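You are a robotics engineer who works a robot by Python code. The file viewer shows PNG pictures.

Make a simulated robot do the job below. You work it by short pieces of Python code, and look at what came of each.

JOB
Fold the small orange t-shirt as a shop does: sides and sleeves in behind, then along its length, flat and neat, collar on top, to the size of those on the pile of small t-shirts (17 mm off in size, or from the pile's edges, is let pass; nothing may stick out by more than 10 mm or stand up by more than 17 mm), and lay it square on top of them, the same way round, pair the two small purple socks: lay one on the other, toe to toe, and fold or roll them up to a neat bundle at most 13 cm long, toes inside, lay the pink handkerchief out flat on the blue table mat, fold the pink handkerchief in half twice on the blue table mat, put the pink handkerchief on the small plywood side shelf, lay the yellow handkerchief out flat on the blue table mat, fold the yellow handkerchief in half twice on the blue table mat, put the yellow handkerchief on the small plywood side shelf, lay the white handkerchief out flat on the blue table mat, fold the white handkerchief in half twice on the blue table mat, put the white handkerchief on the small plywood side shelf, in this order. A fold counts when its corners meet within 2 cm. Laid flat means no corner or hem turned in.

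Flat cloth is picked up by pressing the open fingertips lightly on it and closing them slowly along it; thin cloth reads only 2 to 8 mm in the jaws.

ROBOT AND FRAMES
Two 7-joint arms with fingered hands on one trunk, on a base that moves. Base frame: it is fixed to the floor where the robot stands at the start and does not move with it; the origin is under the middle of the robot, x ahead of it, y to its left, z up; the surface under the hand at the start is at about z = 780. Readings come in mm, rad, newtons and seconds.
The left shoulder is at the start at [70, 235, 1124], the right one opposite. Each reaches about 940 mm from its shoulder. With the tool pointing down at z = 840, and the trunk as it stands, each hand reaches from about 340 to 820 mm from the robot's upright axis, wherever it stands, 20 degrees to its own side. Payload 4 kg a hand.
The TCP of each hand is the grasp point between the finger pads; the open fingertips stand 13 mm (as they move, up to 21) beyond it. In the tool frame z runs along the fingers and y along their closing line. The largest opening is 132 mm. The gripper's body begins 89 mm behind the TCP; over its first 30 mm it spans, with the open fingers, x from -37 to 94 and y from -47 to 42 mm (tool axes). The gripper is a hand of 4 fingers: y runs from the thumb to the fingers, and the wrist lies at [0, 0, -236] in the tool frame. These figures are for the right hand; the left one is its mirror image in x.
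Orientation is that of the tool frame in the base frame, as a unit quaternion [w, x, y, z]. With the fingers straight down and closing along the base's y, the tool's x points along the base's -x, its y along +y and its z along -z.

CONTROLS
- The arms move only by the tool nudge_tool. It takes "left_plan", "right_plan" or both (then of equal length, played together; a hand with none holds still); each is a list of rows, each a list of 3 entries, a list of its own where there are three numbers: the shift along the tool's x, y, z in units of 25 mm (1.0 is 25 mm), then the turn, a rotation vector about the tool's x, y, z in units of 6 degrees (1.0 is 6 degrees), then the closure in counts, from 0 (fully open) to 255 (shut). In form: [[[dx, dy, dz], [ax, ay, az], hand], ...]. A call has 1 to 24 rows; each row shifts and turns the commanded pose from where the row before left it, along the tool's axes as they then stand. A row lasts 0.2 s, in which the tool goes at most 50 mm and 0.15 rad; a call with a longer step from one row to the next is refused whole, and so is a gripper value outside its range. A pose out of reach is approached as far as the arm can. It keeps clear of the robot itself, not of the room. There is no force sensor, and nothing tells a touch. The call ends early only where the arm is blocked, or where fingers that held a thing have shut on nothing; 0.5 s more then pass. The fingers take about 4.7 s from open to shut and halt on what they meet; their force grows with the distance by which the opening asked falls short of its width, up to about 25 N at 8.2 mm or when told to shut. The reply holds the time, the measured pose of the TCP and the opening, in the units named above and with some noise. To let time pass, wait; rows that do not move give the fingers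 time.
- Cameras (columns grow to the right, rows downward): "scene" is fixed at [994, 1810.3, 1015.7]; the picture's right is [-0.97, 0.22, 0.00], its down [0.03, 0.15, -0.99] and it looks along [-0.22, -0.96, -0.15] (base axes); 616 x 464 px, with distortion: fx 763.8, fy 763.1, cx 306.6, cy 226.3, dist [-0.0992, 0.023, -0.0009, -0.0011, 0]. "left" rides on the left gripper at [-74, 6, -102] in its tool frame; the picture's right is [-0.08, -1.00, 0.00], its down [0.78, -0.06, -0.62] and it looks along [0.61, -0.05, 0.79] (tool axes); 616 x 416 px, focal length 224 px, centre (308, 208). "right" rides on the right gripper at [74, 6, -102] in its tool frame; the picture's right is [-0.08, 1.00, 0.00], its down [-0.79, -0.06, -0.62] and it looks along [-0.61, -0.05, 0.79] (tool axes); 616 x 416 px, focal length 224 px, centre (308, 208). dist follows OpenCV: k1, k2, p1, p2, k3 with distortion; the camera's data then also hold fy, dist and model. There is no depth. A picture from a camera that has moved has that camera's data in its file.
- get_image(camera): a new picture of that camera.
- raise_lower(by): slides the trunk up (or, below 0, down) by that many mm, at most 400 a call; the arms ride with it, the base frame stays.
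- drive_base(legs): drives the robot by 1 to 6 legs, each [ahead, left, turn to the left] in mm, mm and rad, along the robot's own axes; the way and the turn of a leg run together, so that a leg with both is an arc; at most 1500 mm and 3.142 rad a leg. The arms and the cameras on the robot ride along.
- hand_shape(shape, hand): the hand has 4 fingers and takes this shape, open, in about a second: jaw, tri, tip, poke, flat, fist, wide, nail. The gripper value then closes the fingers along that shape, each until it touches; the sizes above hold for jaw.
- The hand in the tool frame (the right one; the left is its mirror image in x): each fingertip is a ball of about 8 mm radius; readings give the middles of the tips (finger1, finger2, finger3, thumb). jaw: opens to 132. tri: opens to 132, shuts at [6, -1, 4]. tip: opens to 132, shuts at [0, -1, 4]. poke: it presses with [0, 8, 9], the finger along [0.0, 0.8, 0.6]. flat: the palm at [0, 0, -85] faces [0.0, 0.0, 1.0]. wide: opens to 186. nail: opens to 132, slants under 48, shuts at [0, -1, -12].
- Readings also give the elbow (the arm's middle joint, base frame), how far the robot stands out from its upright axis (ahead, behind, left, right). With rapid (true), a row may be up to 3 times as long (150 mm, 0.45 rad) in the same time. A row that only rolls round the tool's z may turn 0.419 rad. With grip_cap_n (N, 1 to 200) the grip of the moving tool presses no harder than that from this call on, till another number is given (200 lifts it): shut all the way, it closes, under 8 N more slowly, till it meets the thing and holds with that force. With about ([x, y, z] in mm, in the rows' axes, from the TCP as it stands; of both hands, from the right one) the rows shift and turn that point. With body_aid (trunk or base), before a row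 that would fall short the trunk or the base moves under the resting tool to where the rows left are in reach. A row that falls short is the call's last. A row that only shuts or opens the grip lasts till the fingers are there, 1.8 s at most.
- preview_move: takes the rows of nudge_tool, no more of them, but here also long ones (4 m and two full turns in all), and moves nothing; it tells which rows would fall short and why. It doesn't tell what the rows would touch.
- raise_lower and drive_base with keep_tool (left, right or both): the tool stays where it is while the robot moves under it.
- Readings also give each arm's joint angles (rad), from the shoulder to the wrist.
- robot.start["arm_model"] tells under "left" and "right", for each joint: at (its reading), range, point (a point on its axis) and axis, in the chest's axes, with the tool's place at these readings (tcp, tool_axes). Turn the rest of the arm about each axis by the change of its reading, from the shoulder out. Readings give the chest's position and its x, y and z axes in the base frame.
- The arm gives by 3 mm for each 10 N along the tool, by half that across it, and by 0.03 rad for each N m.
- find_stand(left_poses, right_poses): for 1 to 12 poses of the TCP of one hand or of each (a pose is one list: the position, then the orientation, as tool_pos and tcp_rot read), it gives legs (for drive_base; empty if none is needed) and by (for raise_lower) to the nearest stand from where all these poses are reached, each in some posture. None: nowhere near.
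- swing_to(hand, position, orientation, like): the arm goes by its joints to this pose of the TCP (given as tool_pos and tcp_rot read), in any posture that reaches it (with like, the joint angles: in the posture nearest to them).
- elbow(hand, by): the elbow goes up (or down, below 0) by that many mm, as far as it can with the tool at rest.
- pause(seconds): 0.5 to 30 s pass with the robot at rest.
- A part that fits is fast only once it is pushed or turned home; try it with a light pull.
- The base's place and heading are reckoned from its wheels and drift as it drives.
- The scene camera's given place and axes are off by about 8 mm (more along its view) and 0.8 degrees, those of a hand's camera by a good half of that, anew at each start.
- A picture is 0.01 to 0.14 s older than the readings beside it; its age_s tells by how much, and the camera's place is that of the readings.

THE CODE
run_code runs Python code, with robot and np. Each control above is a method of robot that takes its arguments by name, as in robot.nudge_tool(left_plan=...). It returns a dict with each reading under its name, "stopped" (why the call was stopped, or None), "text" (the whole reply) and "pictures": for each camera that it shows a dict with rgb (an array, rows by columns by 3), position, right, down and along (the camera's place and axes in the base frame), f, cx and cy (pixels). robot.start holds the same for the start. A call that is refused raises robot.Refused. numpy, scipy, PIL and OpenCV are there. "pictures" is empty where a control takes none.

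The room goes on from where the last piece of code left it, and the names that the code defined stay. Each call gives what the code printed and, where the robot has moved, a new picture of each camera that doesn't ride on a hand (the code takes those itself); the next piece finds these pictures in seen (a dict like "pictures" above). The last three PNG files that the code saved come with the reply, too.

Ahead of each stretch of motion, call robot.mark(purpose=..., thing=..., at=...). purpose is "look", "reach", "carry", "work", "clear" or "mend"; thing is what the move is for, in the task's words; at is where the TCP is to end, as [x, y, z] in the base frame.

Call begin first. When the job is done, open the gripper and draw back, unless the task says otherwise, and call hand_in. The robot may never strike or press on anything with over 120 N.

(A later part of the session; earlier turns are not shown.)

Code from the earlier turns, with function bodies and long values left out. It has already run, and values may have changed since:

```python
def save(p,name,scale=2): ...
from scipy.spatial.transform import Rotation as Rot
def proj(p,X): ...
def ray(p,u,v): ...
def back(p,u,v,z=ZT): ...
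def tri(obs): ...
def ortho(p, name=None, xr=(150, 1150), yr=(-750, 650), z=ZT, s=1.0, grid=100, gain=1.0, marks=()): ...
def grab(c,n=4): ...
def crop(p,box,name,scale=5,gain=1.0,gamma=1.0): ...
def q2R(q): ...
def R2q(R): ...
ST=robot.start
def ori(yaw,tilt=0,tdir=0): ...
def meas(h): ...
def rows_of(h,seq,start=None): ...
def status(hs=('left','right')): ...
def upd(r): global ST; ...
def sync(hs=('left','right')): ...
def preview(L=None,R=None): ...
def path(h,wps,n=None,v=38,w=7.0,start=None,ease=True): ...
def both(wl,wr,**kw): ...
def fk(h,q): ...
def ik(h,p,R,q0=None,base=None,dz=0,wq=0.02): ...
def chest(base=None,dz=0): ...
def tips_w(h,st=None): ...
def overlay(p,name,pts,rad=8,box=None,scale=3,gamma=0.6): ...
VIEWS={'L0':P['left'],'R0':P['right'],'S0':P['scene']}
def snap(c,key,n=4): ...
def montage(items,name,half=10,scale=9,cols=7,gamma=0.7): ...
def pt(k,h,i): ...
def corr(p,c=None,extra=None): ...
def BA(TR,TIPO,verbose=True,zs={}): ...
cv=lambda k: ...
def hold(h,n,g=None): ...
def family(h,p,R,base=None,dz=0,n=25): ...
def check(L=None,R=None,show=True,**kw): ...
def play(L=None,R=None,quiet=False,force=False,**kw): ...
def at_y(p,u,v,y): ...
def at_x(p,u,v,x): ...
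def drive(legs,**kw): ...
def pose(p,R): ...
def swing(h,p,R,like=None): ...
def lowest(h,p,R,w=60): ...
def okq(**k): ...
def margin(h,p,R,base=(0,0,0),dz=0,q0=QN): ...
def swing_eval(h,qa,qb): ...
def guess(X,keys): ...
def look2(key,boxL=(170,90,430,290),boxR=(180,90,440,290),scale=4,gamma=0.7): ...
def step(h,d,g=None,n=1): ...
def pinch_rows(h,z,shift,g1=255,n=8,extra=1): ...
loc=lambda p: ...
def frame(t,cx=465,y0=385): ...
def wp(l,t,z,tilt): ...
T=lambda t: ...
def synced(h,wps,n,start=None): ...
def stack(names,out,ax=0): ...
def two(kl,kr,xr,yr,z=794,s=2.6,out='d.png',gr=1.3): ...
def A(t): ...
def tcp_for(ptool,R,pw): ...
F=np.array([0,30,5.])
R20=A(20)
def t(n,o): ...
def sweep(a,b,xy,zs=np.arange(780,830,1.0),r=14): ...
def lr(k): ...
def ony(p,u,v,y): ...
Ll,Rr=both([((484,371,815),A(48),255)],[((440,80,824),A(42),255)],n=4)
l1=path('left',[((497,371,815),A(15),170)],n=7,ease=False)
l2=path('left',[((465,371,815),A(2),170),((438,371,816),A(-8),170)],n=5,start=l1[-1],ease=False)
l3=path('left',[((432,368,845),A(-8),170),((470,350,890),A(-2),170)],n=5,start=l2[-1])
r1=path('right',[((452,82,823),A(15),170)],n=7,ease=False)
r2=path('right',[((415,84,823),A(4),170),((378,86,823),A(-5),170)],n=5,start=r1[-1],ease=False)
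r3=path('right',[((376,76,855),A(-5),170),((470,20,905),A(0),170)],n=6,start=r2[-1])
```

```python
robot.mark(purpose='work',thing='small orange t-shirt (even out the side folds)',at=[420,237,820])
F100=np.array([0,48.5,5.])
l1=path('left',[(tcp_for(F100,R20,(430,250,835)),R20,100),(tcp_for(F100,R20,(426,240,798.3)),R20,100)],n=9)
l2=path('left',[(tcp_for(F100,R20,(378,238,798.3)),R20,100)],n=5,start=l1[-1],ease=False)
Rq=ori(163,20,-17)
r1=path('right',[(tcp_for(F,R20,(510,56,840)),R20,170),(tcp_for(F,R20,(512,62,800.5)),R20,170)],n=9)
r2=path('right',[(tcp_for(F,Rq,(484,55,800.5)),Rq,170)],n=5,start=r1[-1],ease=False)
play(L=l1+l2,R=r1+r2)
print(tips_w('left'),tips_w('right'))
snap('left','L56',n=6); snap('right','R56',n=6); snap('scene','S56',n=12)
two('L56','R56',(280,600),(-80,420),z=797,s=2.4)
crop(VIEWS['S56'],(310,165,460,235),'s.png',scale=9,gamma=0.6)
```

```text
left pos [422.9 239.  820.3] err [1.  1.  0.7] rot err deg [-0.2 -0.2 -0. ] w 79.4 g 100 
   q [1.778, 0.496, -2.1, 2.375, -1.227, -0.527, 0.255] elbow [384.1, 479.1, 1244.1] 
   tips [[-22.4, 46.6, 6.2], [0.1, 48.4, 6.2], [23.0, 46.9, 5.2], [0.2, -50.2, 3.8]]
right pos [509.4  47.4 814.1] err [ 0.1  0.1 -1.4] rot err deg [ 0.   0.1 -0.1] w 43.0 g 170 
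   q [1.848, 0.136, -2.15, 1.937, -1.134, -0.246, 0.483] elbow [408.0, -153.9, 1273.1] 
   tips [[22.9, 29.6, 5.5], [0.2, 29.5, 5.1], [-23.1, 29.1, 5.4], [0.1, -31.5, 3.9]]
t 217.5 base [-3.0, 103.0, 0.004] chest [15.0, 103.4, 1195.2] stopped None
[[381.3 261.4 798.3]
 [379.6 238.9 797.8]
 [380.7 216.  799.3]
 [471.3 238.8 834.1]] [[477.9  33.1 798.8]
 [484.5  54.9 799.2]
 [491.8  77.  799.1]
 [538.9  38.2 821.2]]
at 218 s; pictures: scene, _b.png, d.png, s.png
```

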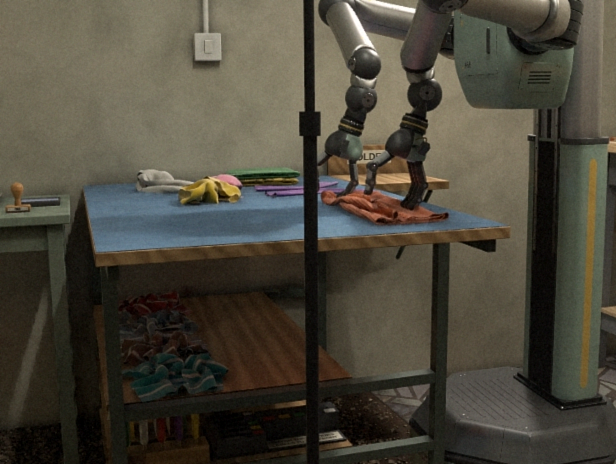

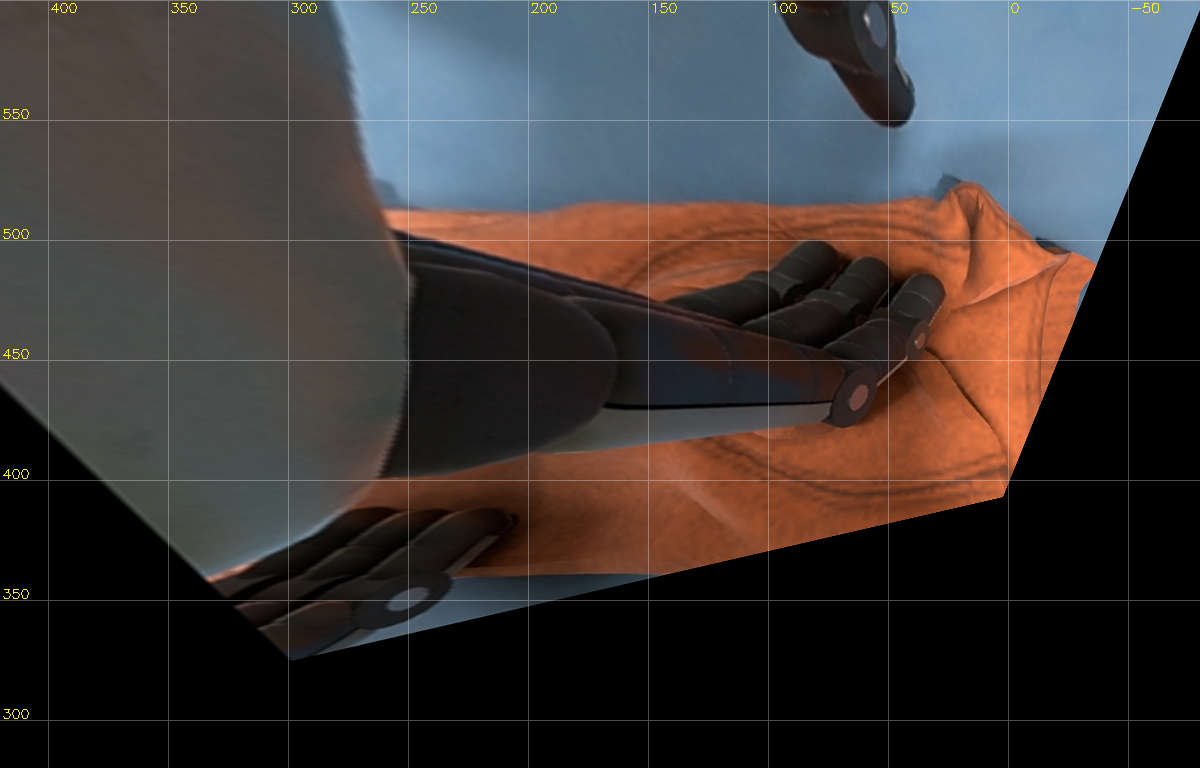

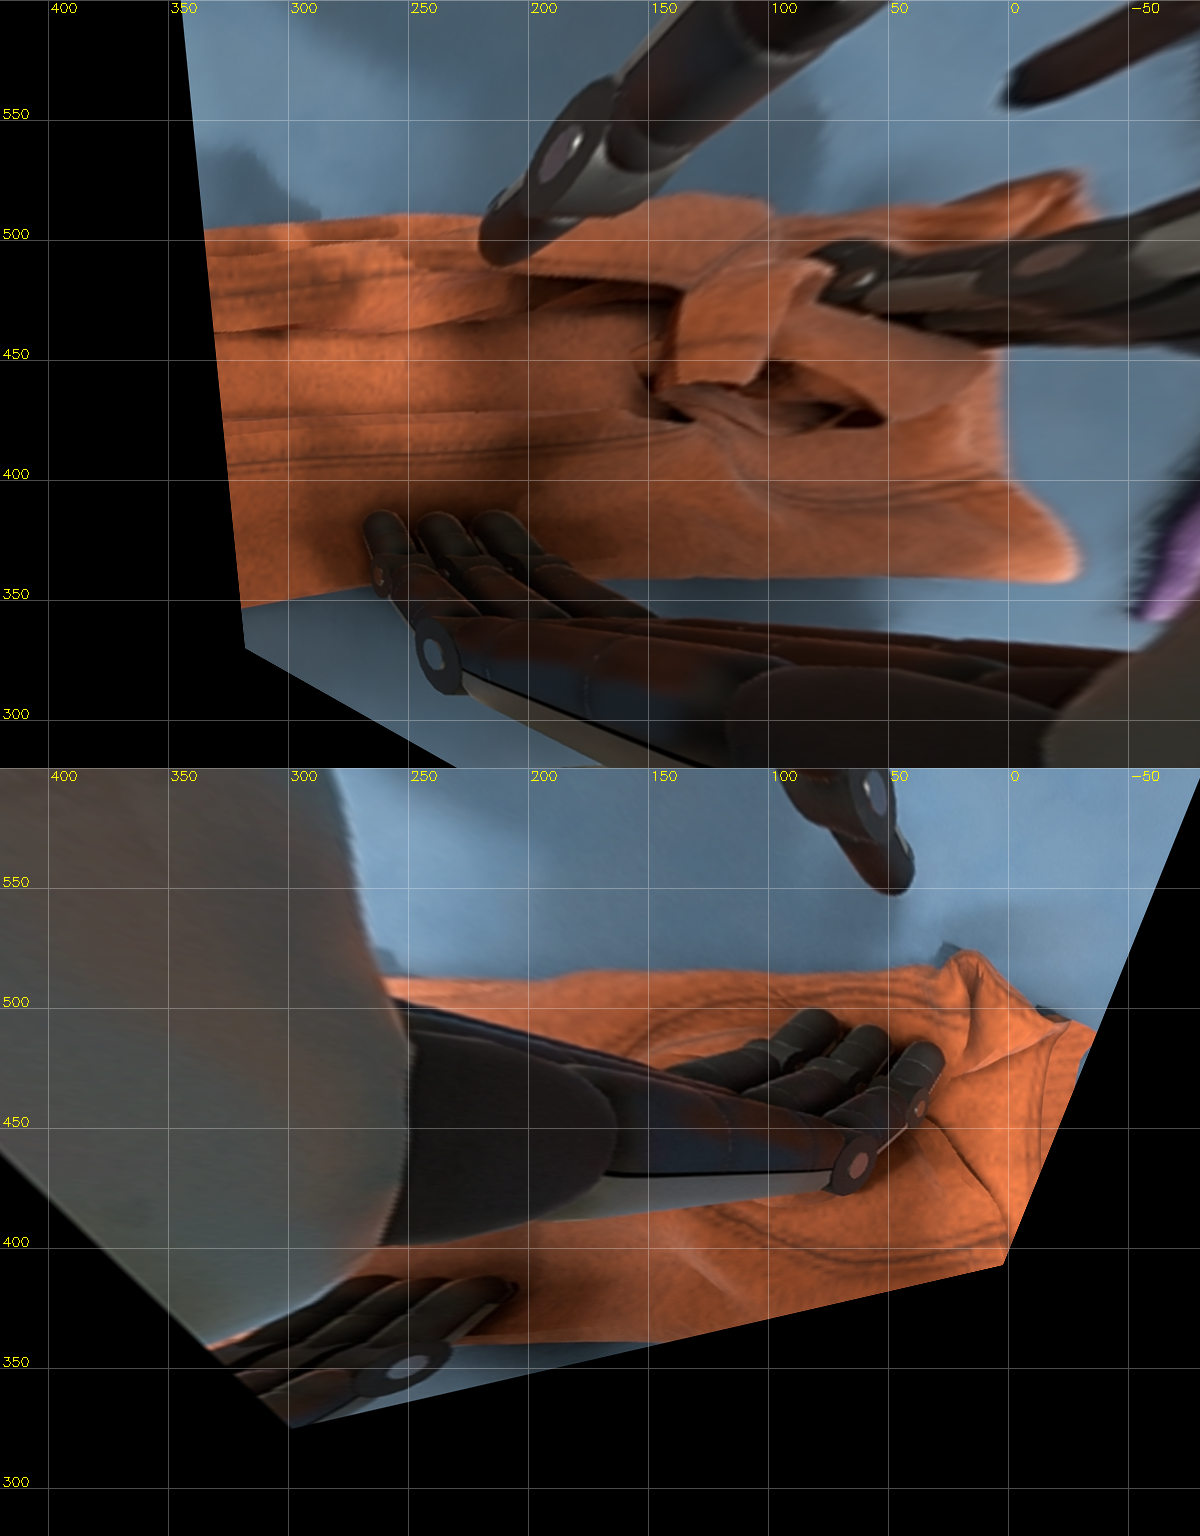

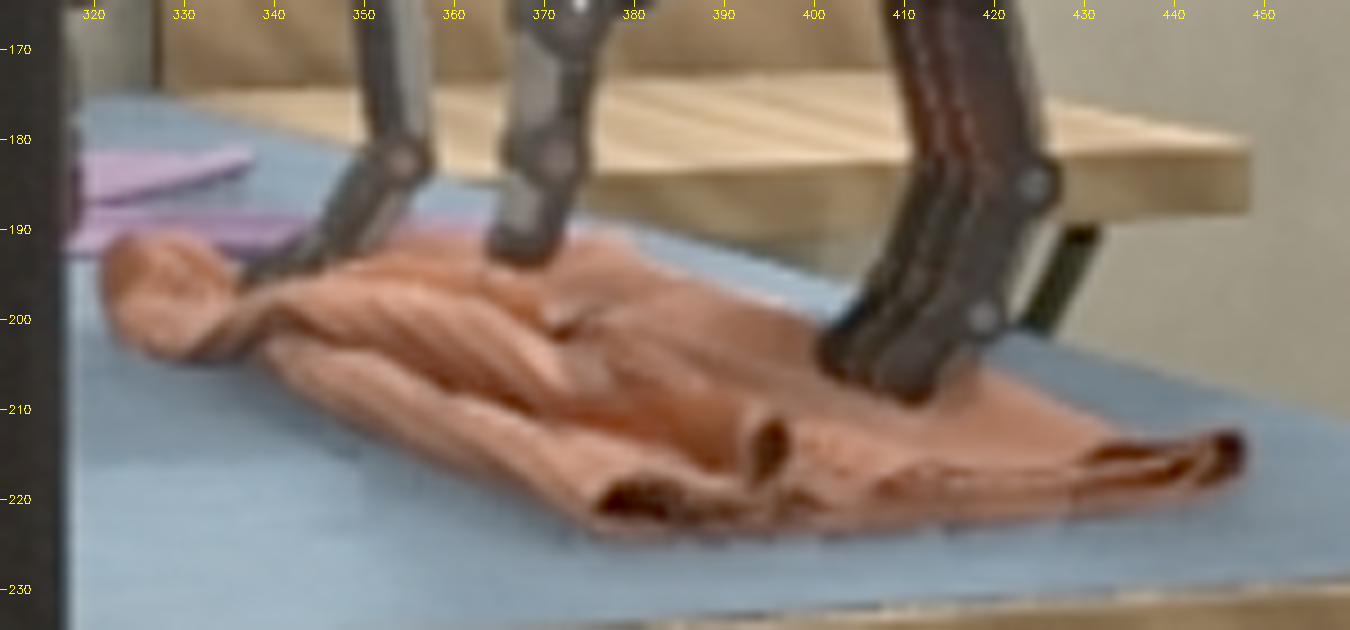

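```python
robot.mark(purpose='mend',thing='small orange t-shirt (draw the near flap out)',at=[424,240,818])
l0=path('left',[(tcp_for(F100,R20,(390,240,815)),R20,100),(tcp_for(F100,R20,(412,242,813)),R20,100),(tcp_for(F100,R20,(417,242,795.8)),R20,100)],n=6)
l2=path('left',[(tcp_for(F100,R20,(378,240,795.8)),R20,100)],n=4,start=l0[-1],ease=False)
r1=path('right',[((508,45,845),Rq,170),((470,10,900),A(0),170)],n=8)
play(L=l0+l2,R=r1)
print(tips_w('left'))
snap('left','L57',n=6); snap('right','R57',n=6); snap('scene','S57',n=12)
two('L57','R57',(280,600),(-80,420),z=797,s=2.4)
crop(VIEWS['S57'],(310,165,460,235),'s.png',scale=9,gamma=0.6)
```

```text
left pos [422.8 240.3 817.5] err [0.9 0.3 0.4] rot err deg [-0.2 -0.2 -0. ] w 80.1 g 100 
   q [1.773, 0.501, -2.105, 2.374, -1.222, -0.534, 0.248] elbow [384.2, 481.2, 1241.2] 
   tips [[-22.9, 48.5, 4.6], [0.1, 48.4, 6.2], [23.0, 46.9, 5.2], [-0.3, -49.5, 4.0]]
right pos [470.3  10.1 899. ] err [ 0.3  0.1 -1. ] rot err deg [ 0.  -0.2 -0.2] w 43.0 g 170 
   q [2.028, 0.398, -2.061, 2.012, -1.122, 0.237, 0.0] elbow [371.9, -241.9, 1326.2] 
   tips [[22.9, 29.6, 5.5], [0.2, 29.5, 5.1], [-23.4, 30.4, 6.5], [0.1, -31.5, 3.9]]
t 220.0 base [-3.0, 103.0, 0.004] chest [14.9, 103.0, 1194.3] stopped None
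[[378.9 263.2 796.4]
 [379.5 240.2 795. ]
 [380.6 217.3 796.5]
 [470.6 240.6 830.8]]
at 220 s; pictures: scene, _b.png, d.png, s.png
```

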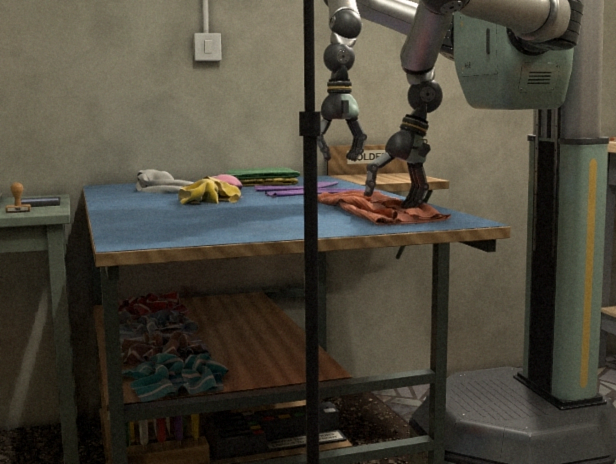

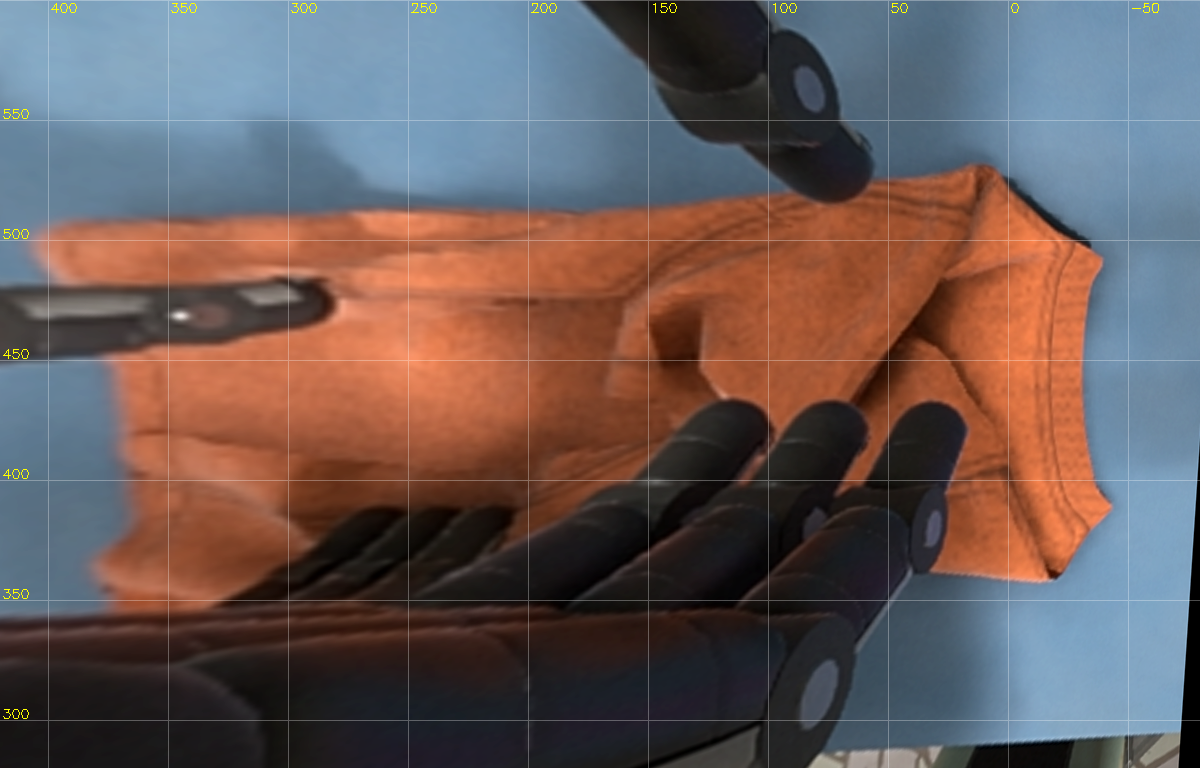

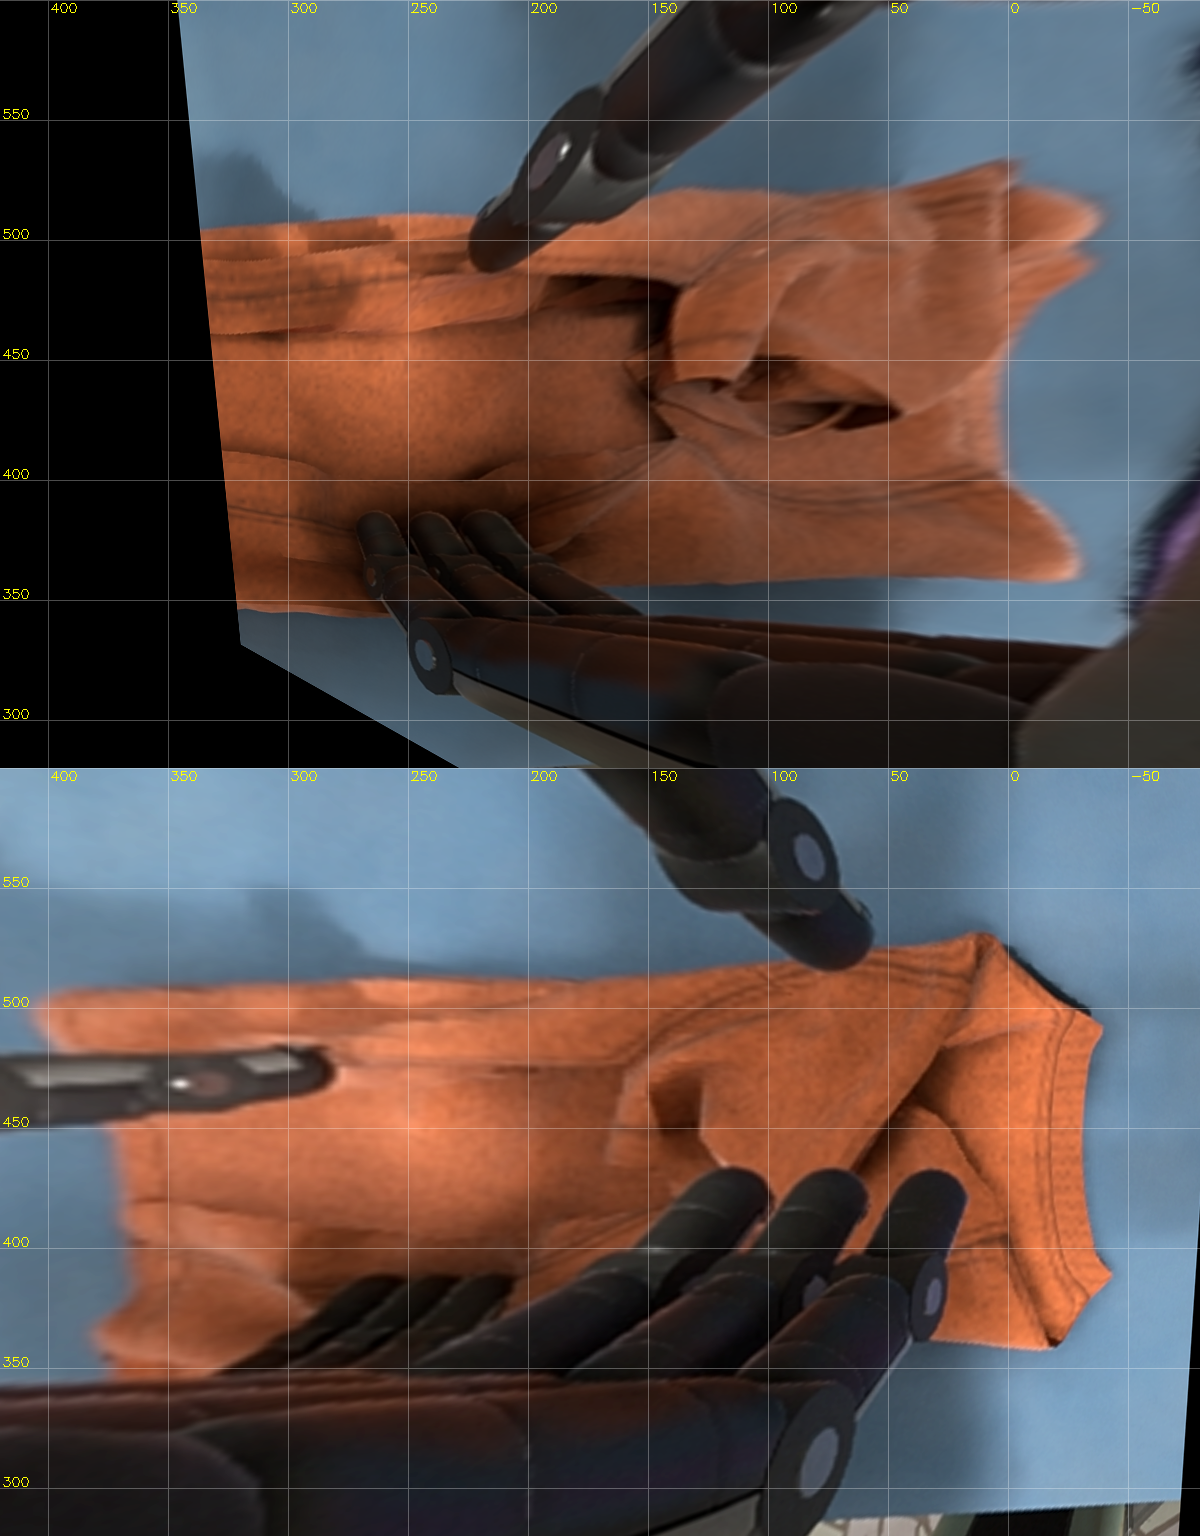

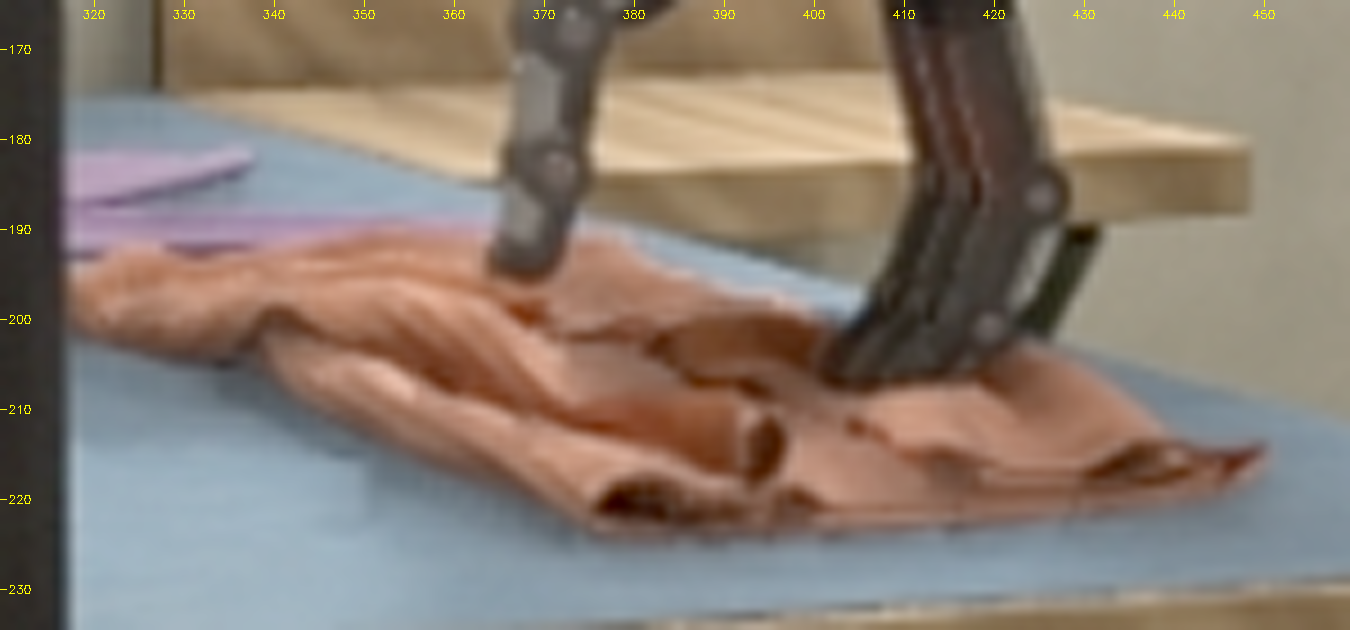

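```python
robot.mark(purpose='clear',thing='small orange t-shirt',at=[440,345,900])
play(L=path('left',[((420,245,850),A(18),130),((440,345,900),A(0),170)],n=8))
def survey(k,xr=(280,600),yr=(-80,420),z=797,s=2.4,box=(310,165,460,235),sc=9):
    snap('left','L'+k,n=6); snap('right','R'+k,n=6); snap('scene','S'+k,n=12)
    two('L'+k,'R'+k,xr,yr,z=z,s=s)
    crop(VIEWS['S'+k],box,'s.png',scale=sc,gamma=0.6)
survey('58')
crop(VIEWS['L58'],(170,60,430,380),'l.png',scale=3.6,gamma=0.6)
```

```text
left pos [440.1 345.8 900.1] err [0.1 0.8 0.1] rot err deg [-0.4  0.2 -0.2] w 43.4 g 170 
   q [2.007, 0.89, -2.033, 2.201, -1.311, 0.141, -0.307] elbow [293.0, 590.1, 1283.1] 
   tips [[-23.5, 29.6, 5.0], [-0.3, 29.4, 5.3], [23.6, 30.1, 4.9], [0.0, -30.8, 3.5]]
t 222.3 base [-3.0, 103.0, 0.004] chest [15.0, 103.6, 1195.2] stopped None
at 222 s; pictures: scene, d.png, s.png, l.png
```

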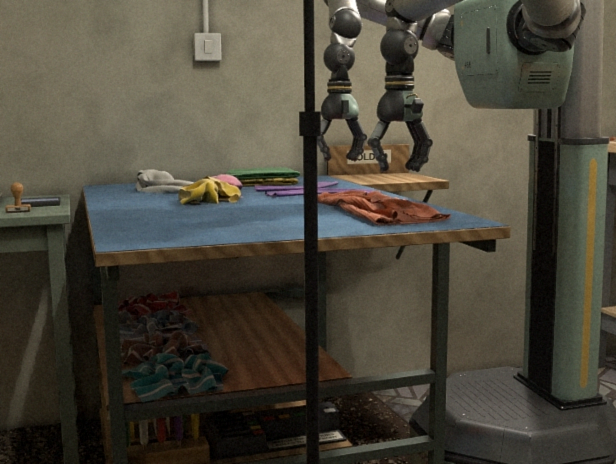

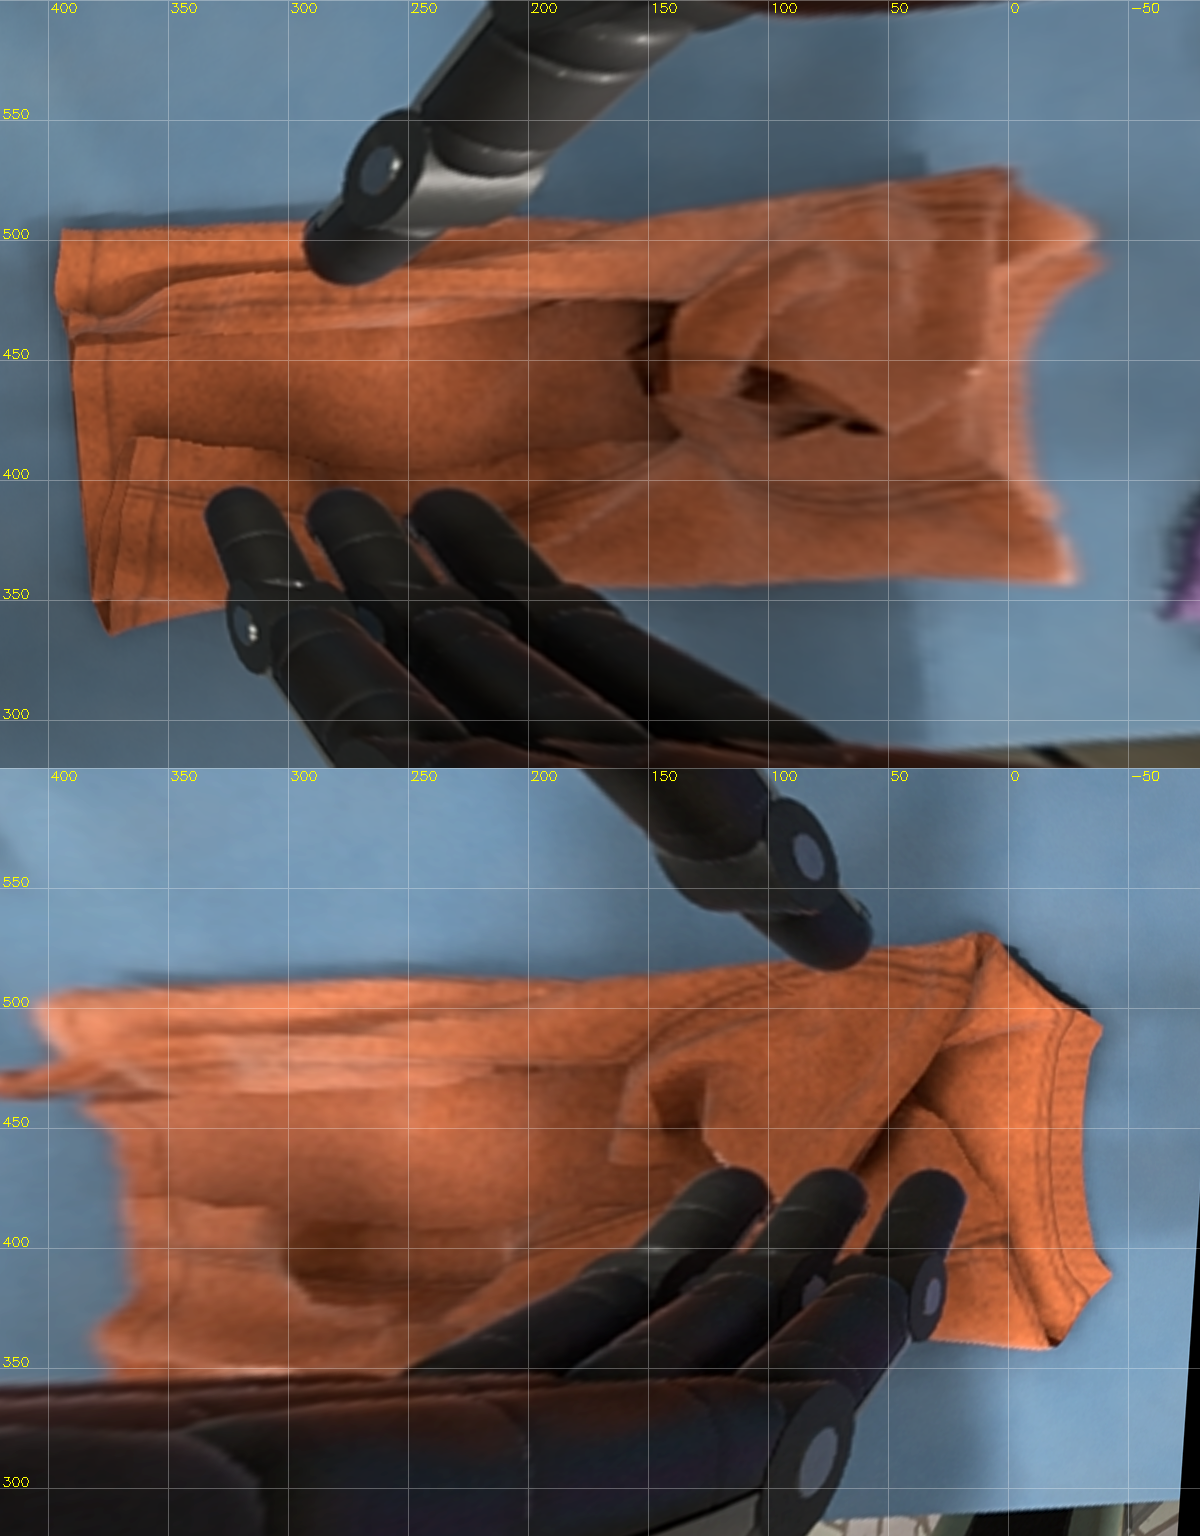

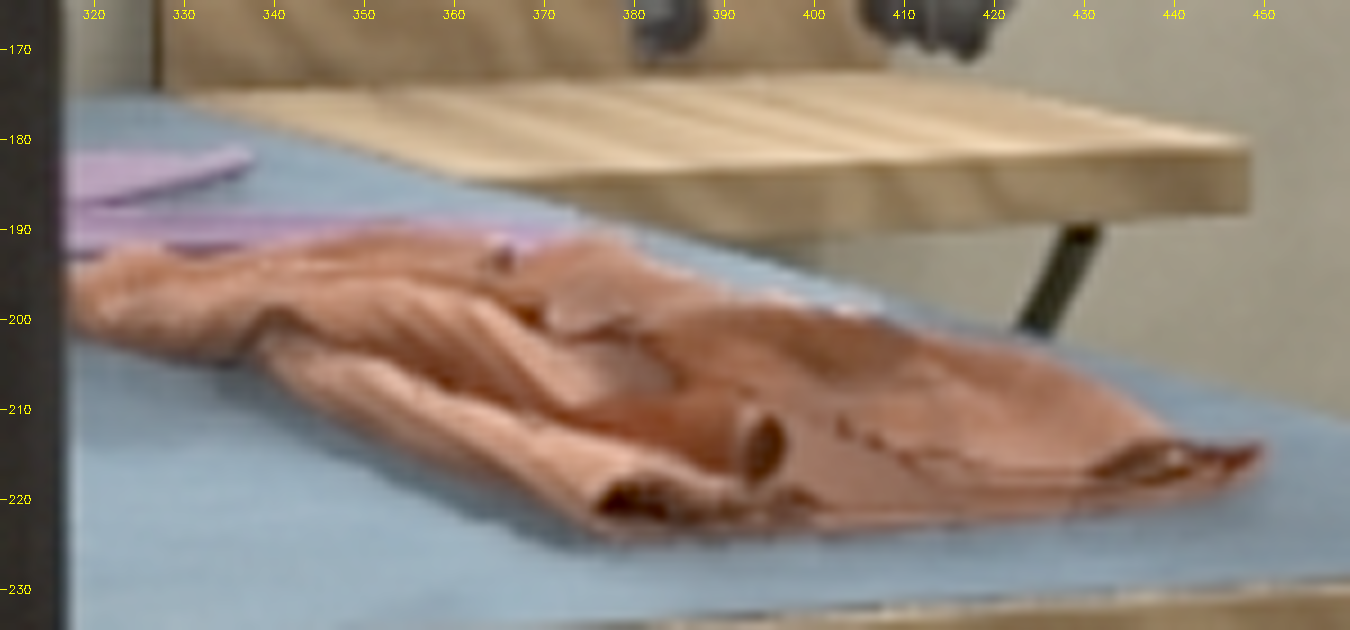

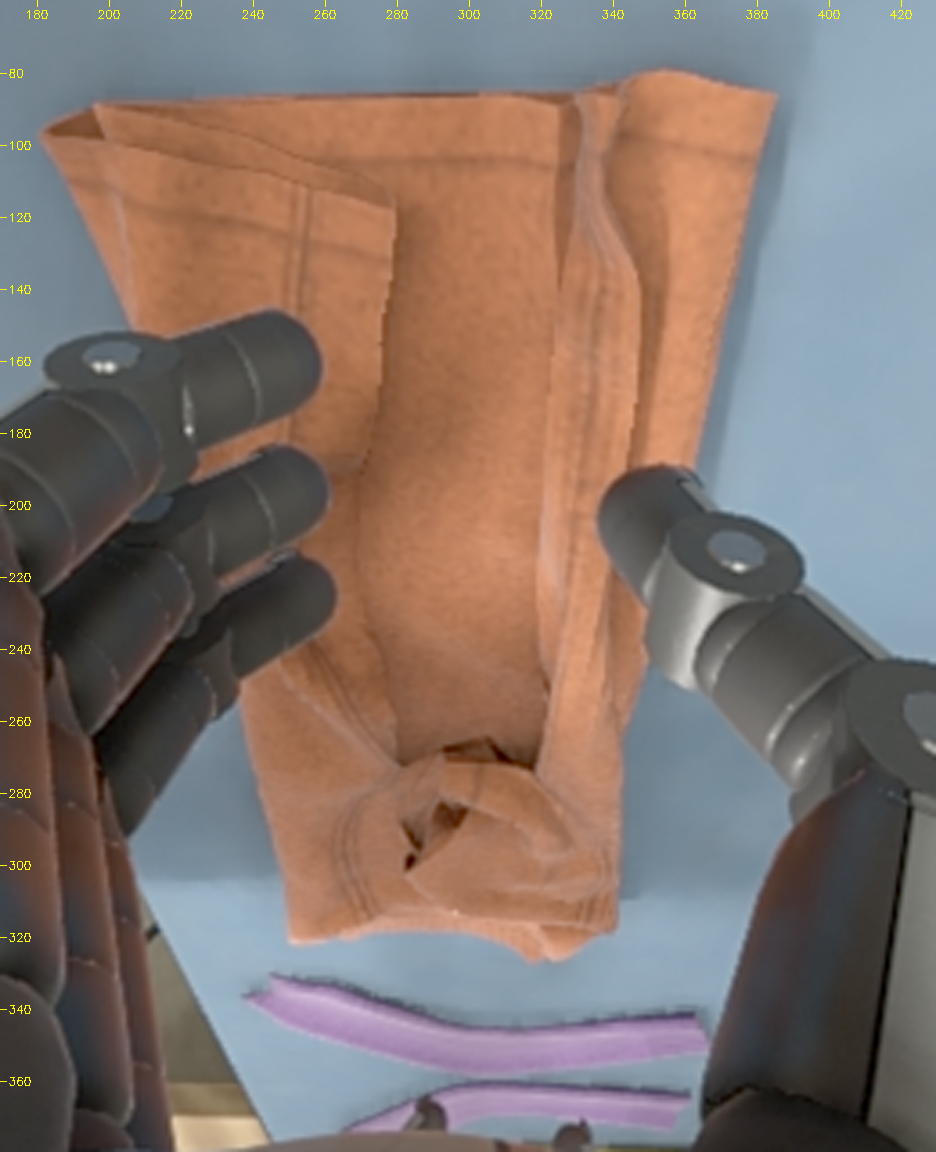

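```python
def B(t,yaw=0): return ori(270+yaw,t,90+yaw)   # closing along y, thumb at +y, fingers pointing toward +y by t
Lp=[pose((360,352,796),B(0)),pose((365,170,950),B(10)),pose((375,30,845),B(50))]
Rp=[pose((488,358,796),B(0)),pose((495,170,950),B(10)),pose((505,30,845),B(50))]
r=robot.find_stand(left_poses=Lp,right_poses=Rp); print(r['text'])
print(ST['text'] if 'text' in ST else ST.keys())
```

```text
legs: None
by: None
time_s: 222.3
left_tool_pos: [440.1, 345.8, 900.1]
left_tcp_rot: [-0.004, -0.706, 0.708, -0.001]
left_width: 43.4
left_shape: jaw
left_fingertips: [[-23.5, 29.6, 5.0], [-0.3, 29.4, 5.3], [23.6, 30.1, 4.9], [0.0, -30.8, 3.5]]
left_joint angles: [2.007, 0.89, -2.033, 2.201, -1.311, 0.141, -0.307]
left_elbow: [293.0, 590.1, 1283.1]
right_tool_pos: [470.2, 10.5, 899.0]
right_tcp_rot: [0.001, -0.706, 0.708, -0.002]
right_width: 43.0
right_shape: jaw
right_fingertips: [[22.9, 29.6, 5.5], [0.2, 29.5, 5.1], [-23.4, 30.4, 6.5], [0.1, -31.5, 3.9]]
right_joint angles: [2.026, 0.396, -2.061, 2.011, -1.122, 0.236, 0.0]
right_elbow: [371.9, -241.9, 1326.2]
left joints allow a turn about the tool's z of: [2.618, -3.316]
trunk travel left (down, up): [-673.0, 267.0]
robot x, y, heading: [-3.0, 103.0, 0.004]
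stands out: [540.0, 290.0, 560.0, 420.0]
chest position: [15.0, 103.6, 1195.2]
chest axes: [[0.9999, -0.0011, -0.0135], [0.0011, 1.0, -0.0006], [0.0135, 0.0006, 0.9999]]
at 222 s; pictures: scene
```

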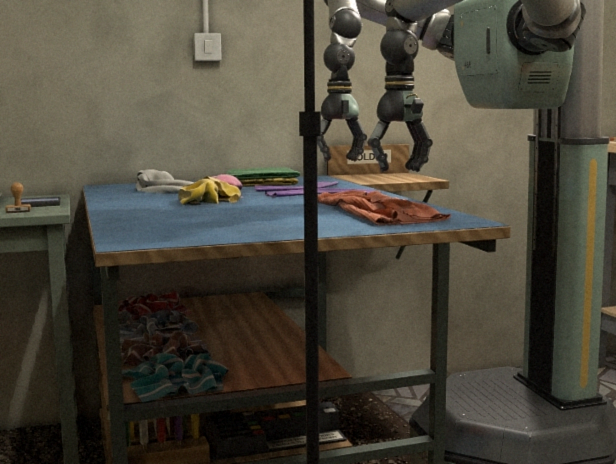

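```python
def fs(L=None,R=None):
    kw={}
    if L: kw['left_poses']=L
    if R: kw['right_poses']=R
    r=robot.find_stand(**kw); return r['text'].split('\n')[:2]
print('L',fs(L=Lp)); print('R',fs(R=Rp))
for i in range(3): print(i,fs(L=[Lp[i]],R=[Rp[i]]))
for th in (0,0.3,0.5,0.7,0.9):
  for dz in (0,70):
    out=[]
    for h,ps in (('left',[((360,352,796),B(0)),((365,170,950),B(10)),((375,30,845),B(50))]),('right',[((488,358,796),B(0)),((495,170,950),B(10)),((505,30,845),B(50))])):
        for p,R in ps:
            m,q,el=margin(h,p,R,base=(-3,103,th),dz=dz); out.append(round(float(m),2))
    print(th,dz,out)
```

```text
L ['legs: [[0.0, -225.0, 0.0]]', 'by: 0.0']
R ['legs: [[-75.0, 150.0, 0.0], [0.0, 0.0, 0.262]]', 'by: 0.0']
0 ['legs: [[-75.0, 225.0, 0.0]]', 'by: -100.0']
1 ['legs: []', 'by: 0.0']
2 ['legs: [[0.0, -225.0, 0.0]]', 'by: 0.0']
0 0 [0.17, 0.27, -1.31, -0.54, 0.36, 0.37]
0 70 [0.32, 0.31, -1.37, -0.59, 0.4, 0.38]
0.3 0 [0.35, 0.29, -2.11, 0.19, 0.35, 0.35]
0.3 70 [0.35, 0.24, -2.15, 0.16, 0.35, 0.35]
0.5 0 [0.35, 0.1, -2.61, 0.35, 0.33, 0.35]
0.5 70 [0.35, 0.06, -2.63, 0.43, 0.36, 0.35]
0.7 0 [0.35, -0.18, -3.09, 0.35, 0.17, 0.33]
0.7 70 [0.35, -0.26, -3.03, 0.35, 0.2, 0.35]
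0.9 0 [0.2, -0.71, -3.51, 0.35, -0.03, 0.31]
0.9 70 [0.19, -0.79, -1.94, 0.35, 0.07, 0.34]
at 222 s; pictures: scene
```

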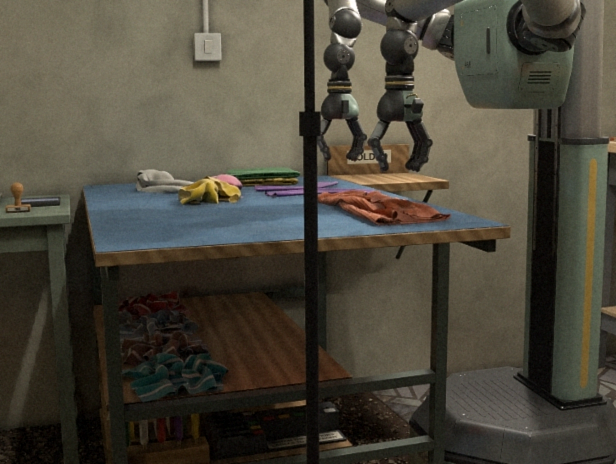

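```python
def mm(h,p,R,base,dz=0): return round(float(margin(h,p,R,base=base,dz=dz)[0]),2)
print('start'); 
for th in (0.15,0.2,0.25,0.3):
    print(th,[(dz,mm('right',(488,358,796),B(0),(-3,103,th),dz),mm('left',(360,352,796),B(0),(-3,103,th),dz)) for dz in (-120,-70,0)])
print('end L35 L45 R45 | pick L R')
for th in (0,0.1,0.2,0.3):
  for (bx,by) in ((0,-40),(0,-100),(0,-160),(70,-100),(70,-160),(-60,-100)):
    b=(bx,by,th)
    print(b,mm('left',(375,30,845),B(35),b,-70),mm('left',(375,30,845),B(45),b,-70),mm('right',(505,30,845),B(45),b,-70),'|',mm('left',(375,150,797),B(0),b,-70),mm('right',(497,150,797),B(0),b,-70))
```

```text
start
0.15 [(-120, -0.03, 0.16), (-70, -0.04, 0.19), (0, -0.07, 0.28)]
0.2 [(-120, 0.05, 0.2), (-70, 0.04, 0.23), (0, 0.02, 0.32)]
0.25 [(-120, 0.13, 0.24), (-70, 0.12, 0.28), (0, 0.11, 0.35)]
0.3 [(-120, 0.21, 0.29), (-70, 0.2, 0.32), (0, 0.19, 0.35)]
end L35 L45 R45 | pick L R
(0, -40, 0) 0.09 -0.06 0.48 | 0.12 -0.03
(0, -100, 0) 0.22 0.05 0.55 | 0.12 -0.49
(0, -160, 0) 0.26 0.19 0.63 | 0.15 -0.96
(70, -100, 0) 0.22 0.05 0.48 | -0.3 -0.36
(70, -160, 0) 0.08 0.17 0.61 | -0.19 -0.85
(-60, -100, 0) 0.22 0.05 0.53 | 0.31 -0.67
(0, -40, 0.1) 0.0 -0.32 0.48 | 0.2 0.11
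(0, -100, 0.1) 0.13 0.0 0.54 | 0.19 -0.17
(0, -160, 0.1) 0.26 0.09 0.59 | 0.22 -0.63
(70, -100, 0.1) 0.14 0.0 0.4 | -0.1 -0.04
(70, -160, 0.1) 0.16 0.09 0.52 | -0.02 -0.53
(-60, -100, 0.1) 0.12 0.0 0.49 | 0.35 -0.37
(0, -40, 0.2) -0.09 -0.57 0.44 | 0.29 0.26
(0, -100, 0.2) 0.04 -0.19 0.52 | 0.27 0.06
(0, -160, 0.2) 0.17 0.0 0.57 | 0.3 -0.32
(70, -100, 0.2) 0.06 -0.15 0.33 | 0.04 0.09
(70, -160, 0.2) 0.19 0.01 0.43 | 0.07 -0.2
(-60, -100, 0.2) 0.01 -0.27 0.46 | 0.35 -0.06
(0, -40, 0.3) -0.34 -0.81 0.36 | 0.35 0.35
(0, -100, 0.3) 0.0 -0.43 0.43 | 0.35 0.22
(0, -160, 0.3) 0.09 -0.06 0.53 | 0.35 -0.02
(70, -100, 0.3) 0.0 -0.37 0.24 | 0.12 0.22
(70, -160, 0.3) 0.11 0.0 0.35 | 0.14 0.03
(-60, -100, 0.3) -0.06 -0.52 0.43 | 0.35 0.16
at 222 s; pictures: none, as the robot has not moved
```

```python
def Bs(t,side=0,yaw=0): return Rot.from_euler('y',-side,degrees=True)*B(t,yaw)   # side>0: fingers point toward +x
print(Bs(0,10).apply([0,0,1]),B(20).apply([0,0,1]),B(0).apply([0,1,0]),B(0).apply([1,0,0]))
for b in ((-3,103,0.25),(-3,103,0.3),(-3,60,0.3),(-3,60,0.35),(-3,20,0.4)):
  for dz in (-70,30):
    print(b,dz,'startR',mm('right',(488,358,796),B(0),b,dz),[(t,s,mm('left',(375,35,840),Bs(t,s),b,dz)) for t in (0,15,25) for s in (0,12)])
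```

```text
[ 0.2  0.  -1. ] [ 0.   0.3 -0.9] [-0. -1.  0.] [ 1. -0.  0.]
(-3, 103, 0.25) -70 startR 0.12 [(0, 0, 0.13), (0, 12, 0.1), (15, 0, -0.26), (15, 12, -0.3), (25, 0, -0.72), (25, 12, -0.75)]
(-3, 103, 0.25) 30 startR 0.1 [(0, 0, 0.1), (0, 12, 0.06), (15, 0, -0.33), (15, 12, -0.39), (25, 0, -0.8), (25, 12, -0.85)]
(-3, 103, 0.3) -70 startR 0.2 [(0, 0, 0.08), (0, 12, 0.06), (15, 0, -0.39), (15, 12, -0.42), (25, 0, -0.85), (25, 12, -0.87)]
(-3, 103, 0.3) 30 startR 0.18 [(0, 0, 0.04), (0, 12, 0.02), (15, 0, -0.46), (15, 12, -0.5), (25, 0, -0.93), (25, 12, -0.96)]
(-3, 60, 0.3) -70 startR 0.04 [(0, 0, 0.2), (0, 12, 0.18), (15, 0, -0.07), (15, 12, -0.1), (25, 0, -0.53), (25, 12, -0.56)]
(-3, 60, 0.3) 30 startR 0.0 [(0, 0, 0.16), (0, 12, 0.13), (15, 0, -0.16), (15, 12, -0.21), (25, 0, -0.63), (25, 12, -0.67)]
(-3, 60, 0.35) -70 startR 0.13 [(0, 0, 0.15), (0, 12, 0.14), (15, 0, -0.21), (15, 12, -0.22), (25, 0, -0.67), (25, 12, -0.68)]
(-3, 60, 0.35) 30 startR 0.09 [(0, 0, 0.11), (0, 12, 0.09), (15, 0, -0.29), (15, 12, -0.32), (25, 0, -0.76), (25, 12, -0.78)]
(-3, 20, 0.4) -70 startR 0.05 [(0, 0, 0.21), (0, 12, 0.2), (15, 0, -0.05), (15, 12, -0.04), (25, 0, -0.51), (25, 12, -0.5)]
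(-3, 20, 0.4) 30 startR 0.0 [(0, 0, 0.17), (0, 12, 0.16), (15, 0, -0.14), (15, 12, -0.15), (25, 0, -0.61), (25, 12, -0.62)]
at 222 s; pictures: none, as the robot has not moved
```

```python
robot.mark(purpose='reach',thing='small orange t-shirt (side flaps, then hem corners)',at=[484,262,850])
drive([[0,0,0.27]])
Ll,Rr=both([((356,275,850),B(0),170),((355,262,801.5),B(0),170)],[((486,250,850),B(0),170),((484,262,801.5),B(0),170)])
print(len(Ll),check(L=Ll,R=Rr,show=False))
```

```text
['robot x, y, heading: [-2.9, 104.8, 0.273]', 'stands out: [540.0, 290.0, 560.0, 420.0]']
left pos [358.1 455.4 900.1] err [0. 0. 0.] rot err deg [0. 0. 0.] w 43.4 g 170 
   q [2.005, 0.888, -2.033, 2.201, -1.311, 0.141, -0.305] elbow [149.8, 652.2, 1282.8] 
   tips [[-23.5, 29.6, 5.0], [-0.3, 29.4, 5.3], [23.6, 30.1, 4.9], [0.0, -30.8, 3.5]]
right pos [477.7 141.7 898.9] err [0. 0. 0.] rot err deg [0. 0. 0.] w 43.0 g 170 
   q [2.026, 0.396, -2.063, 2.011, -1.122, 0.236, 0.0] elbow [451.9, -126.9, 1326.0] 
   tips [[22.9, 29.6, 5.5], [0.2, 29.5, 5.1], [-23.4, 30.4, 6.5], [0.1, -31.5, 3.9]]
t 223.7 base [-2.9, 104.8, 0.273] chest [14.6, 107.2, 1195.2] stopped None
15 True
at 224 s; pictures: scene
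```

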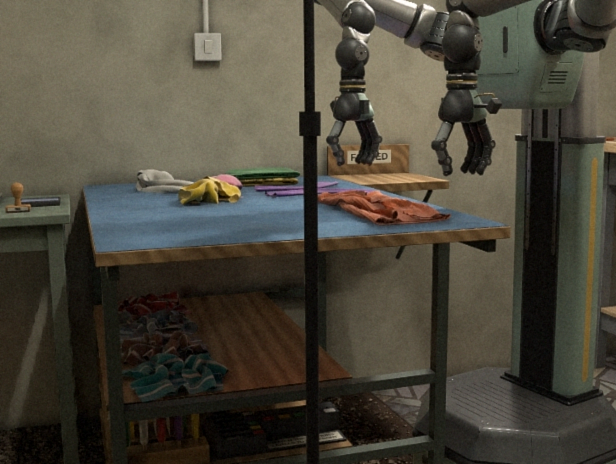

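```python
survey('59',xr=(250,600),yr=(-80,470),z=792,s=2.0)
```

```text
at 224 s; pictures: _b.png, d.png, s.png
```

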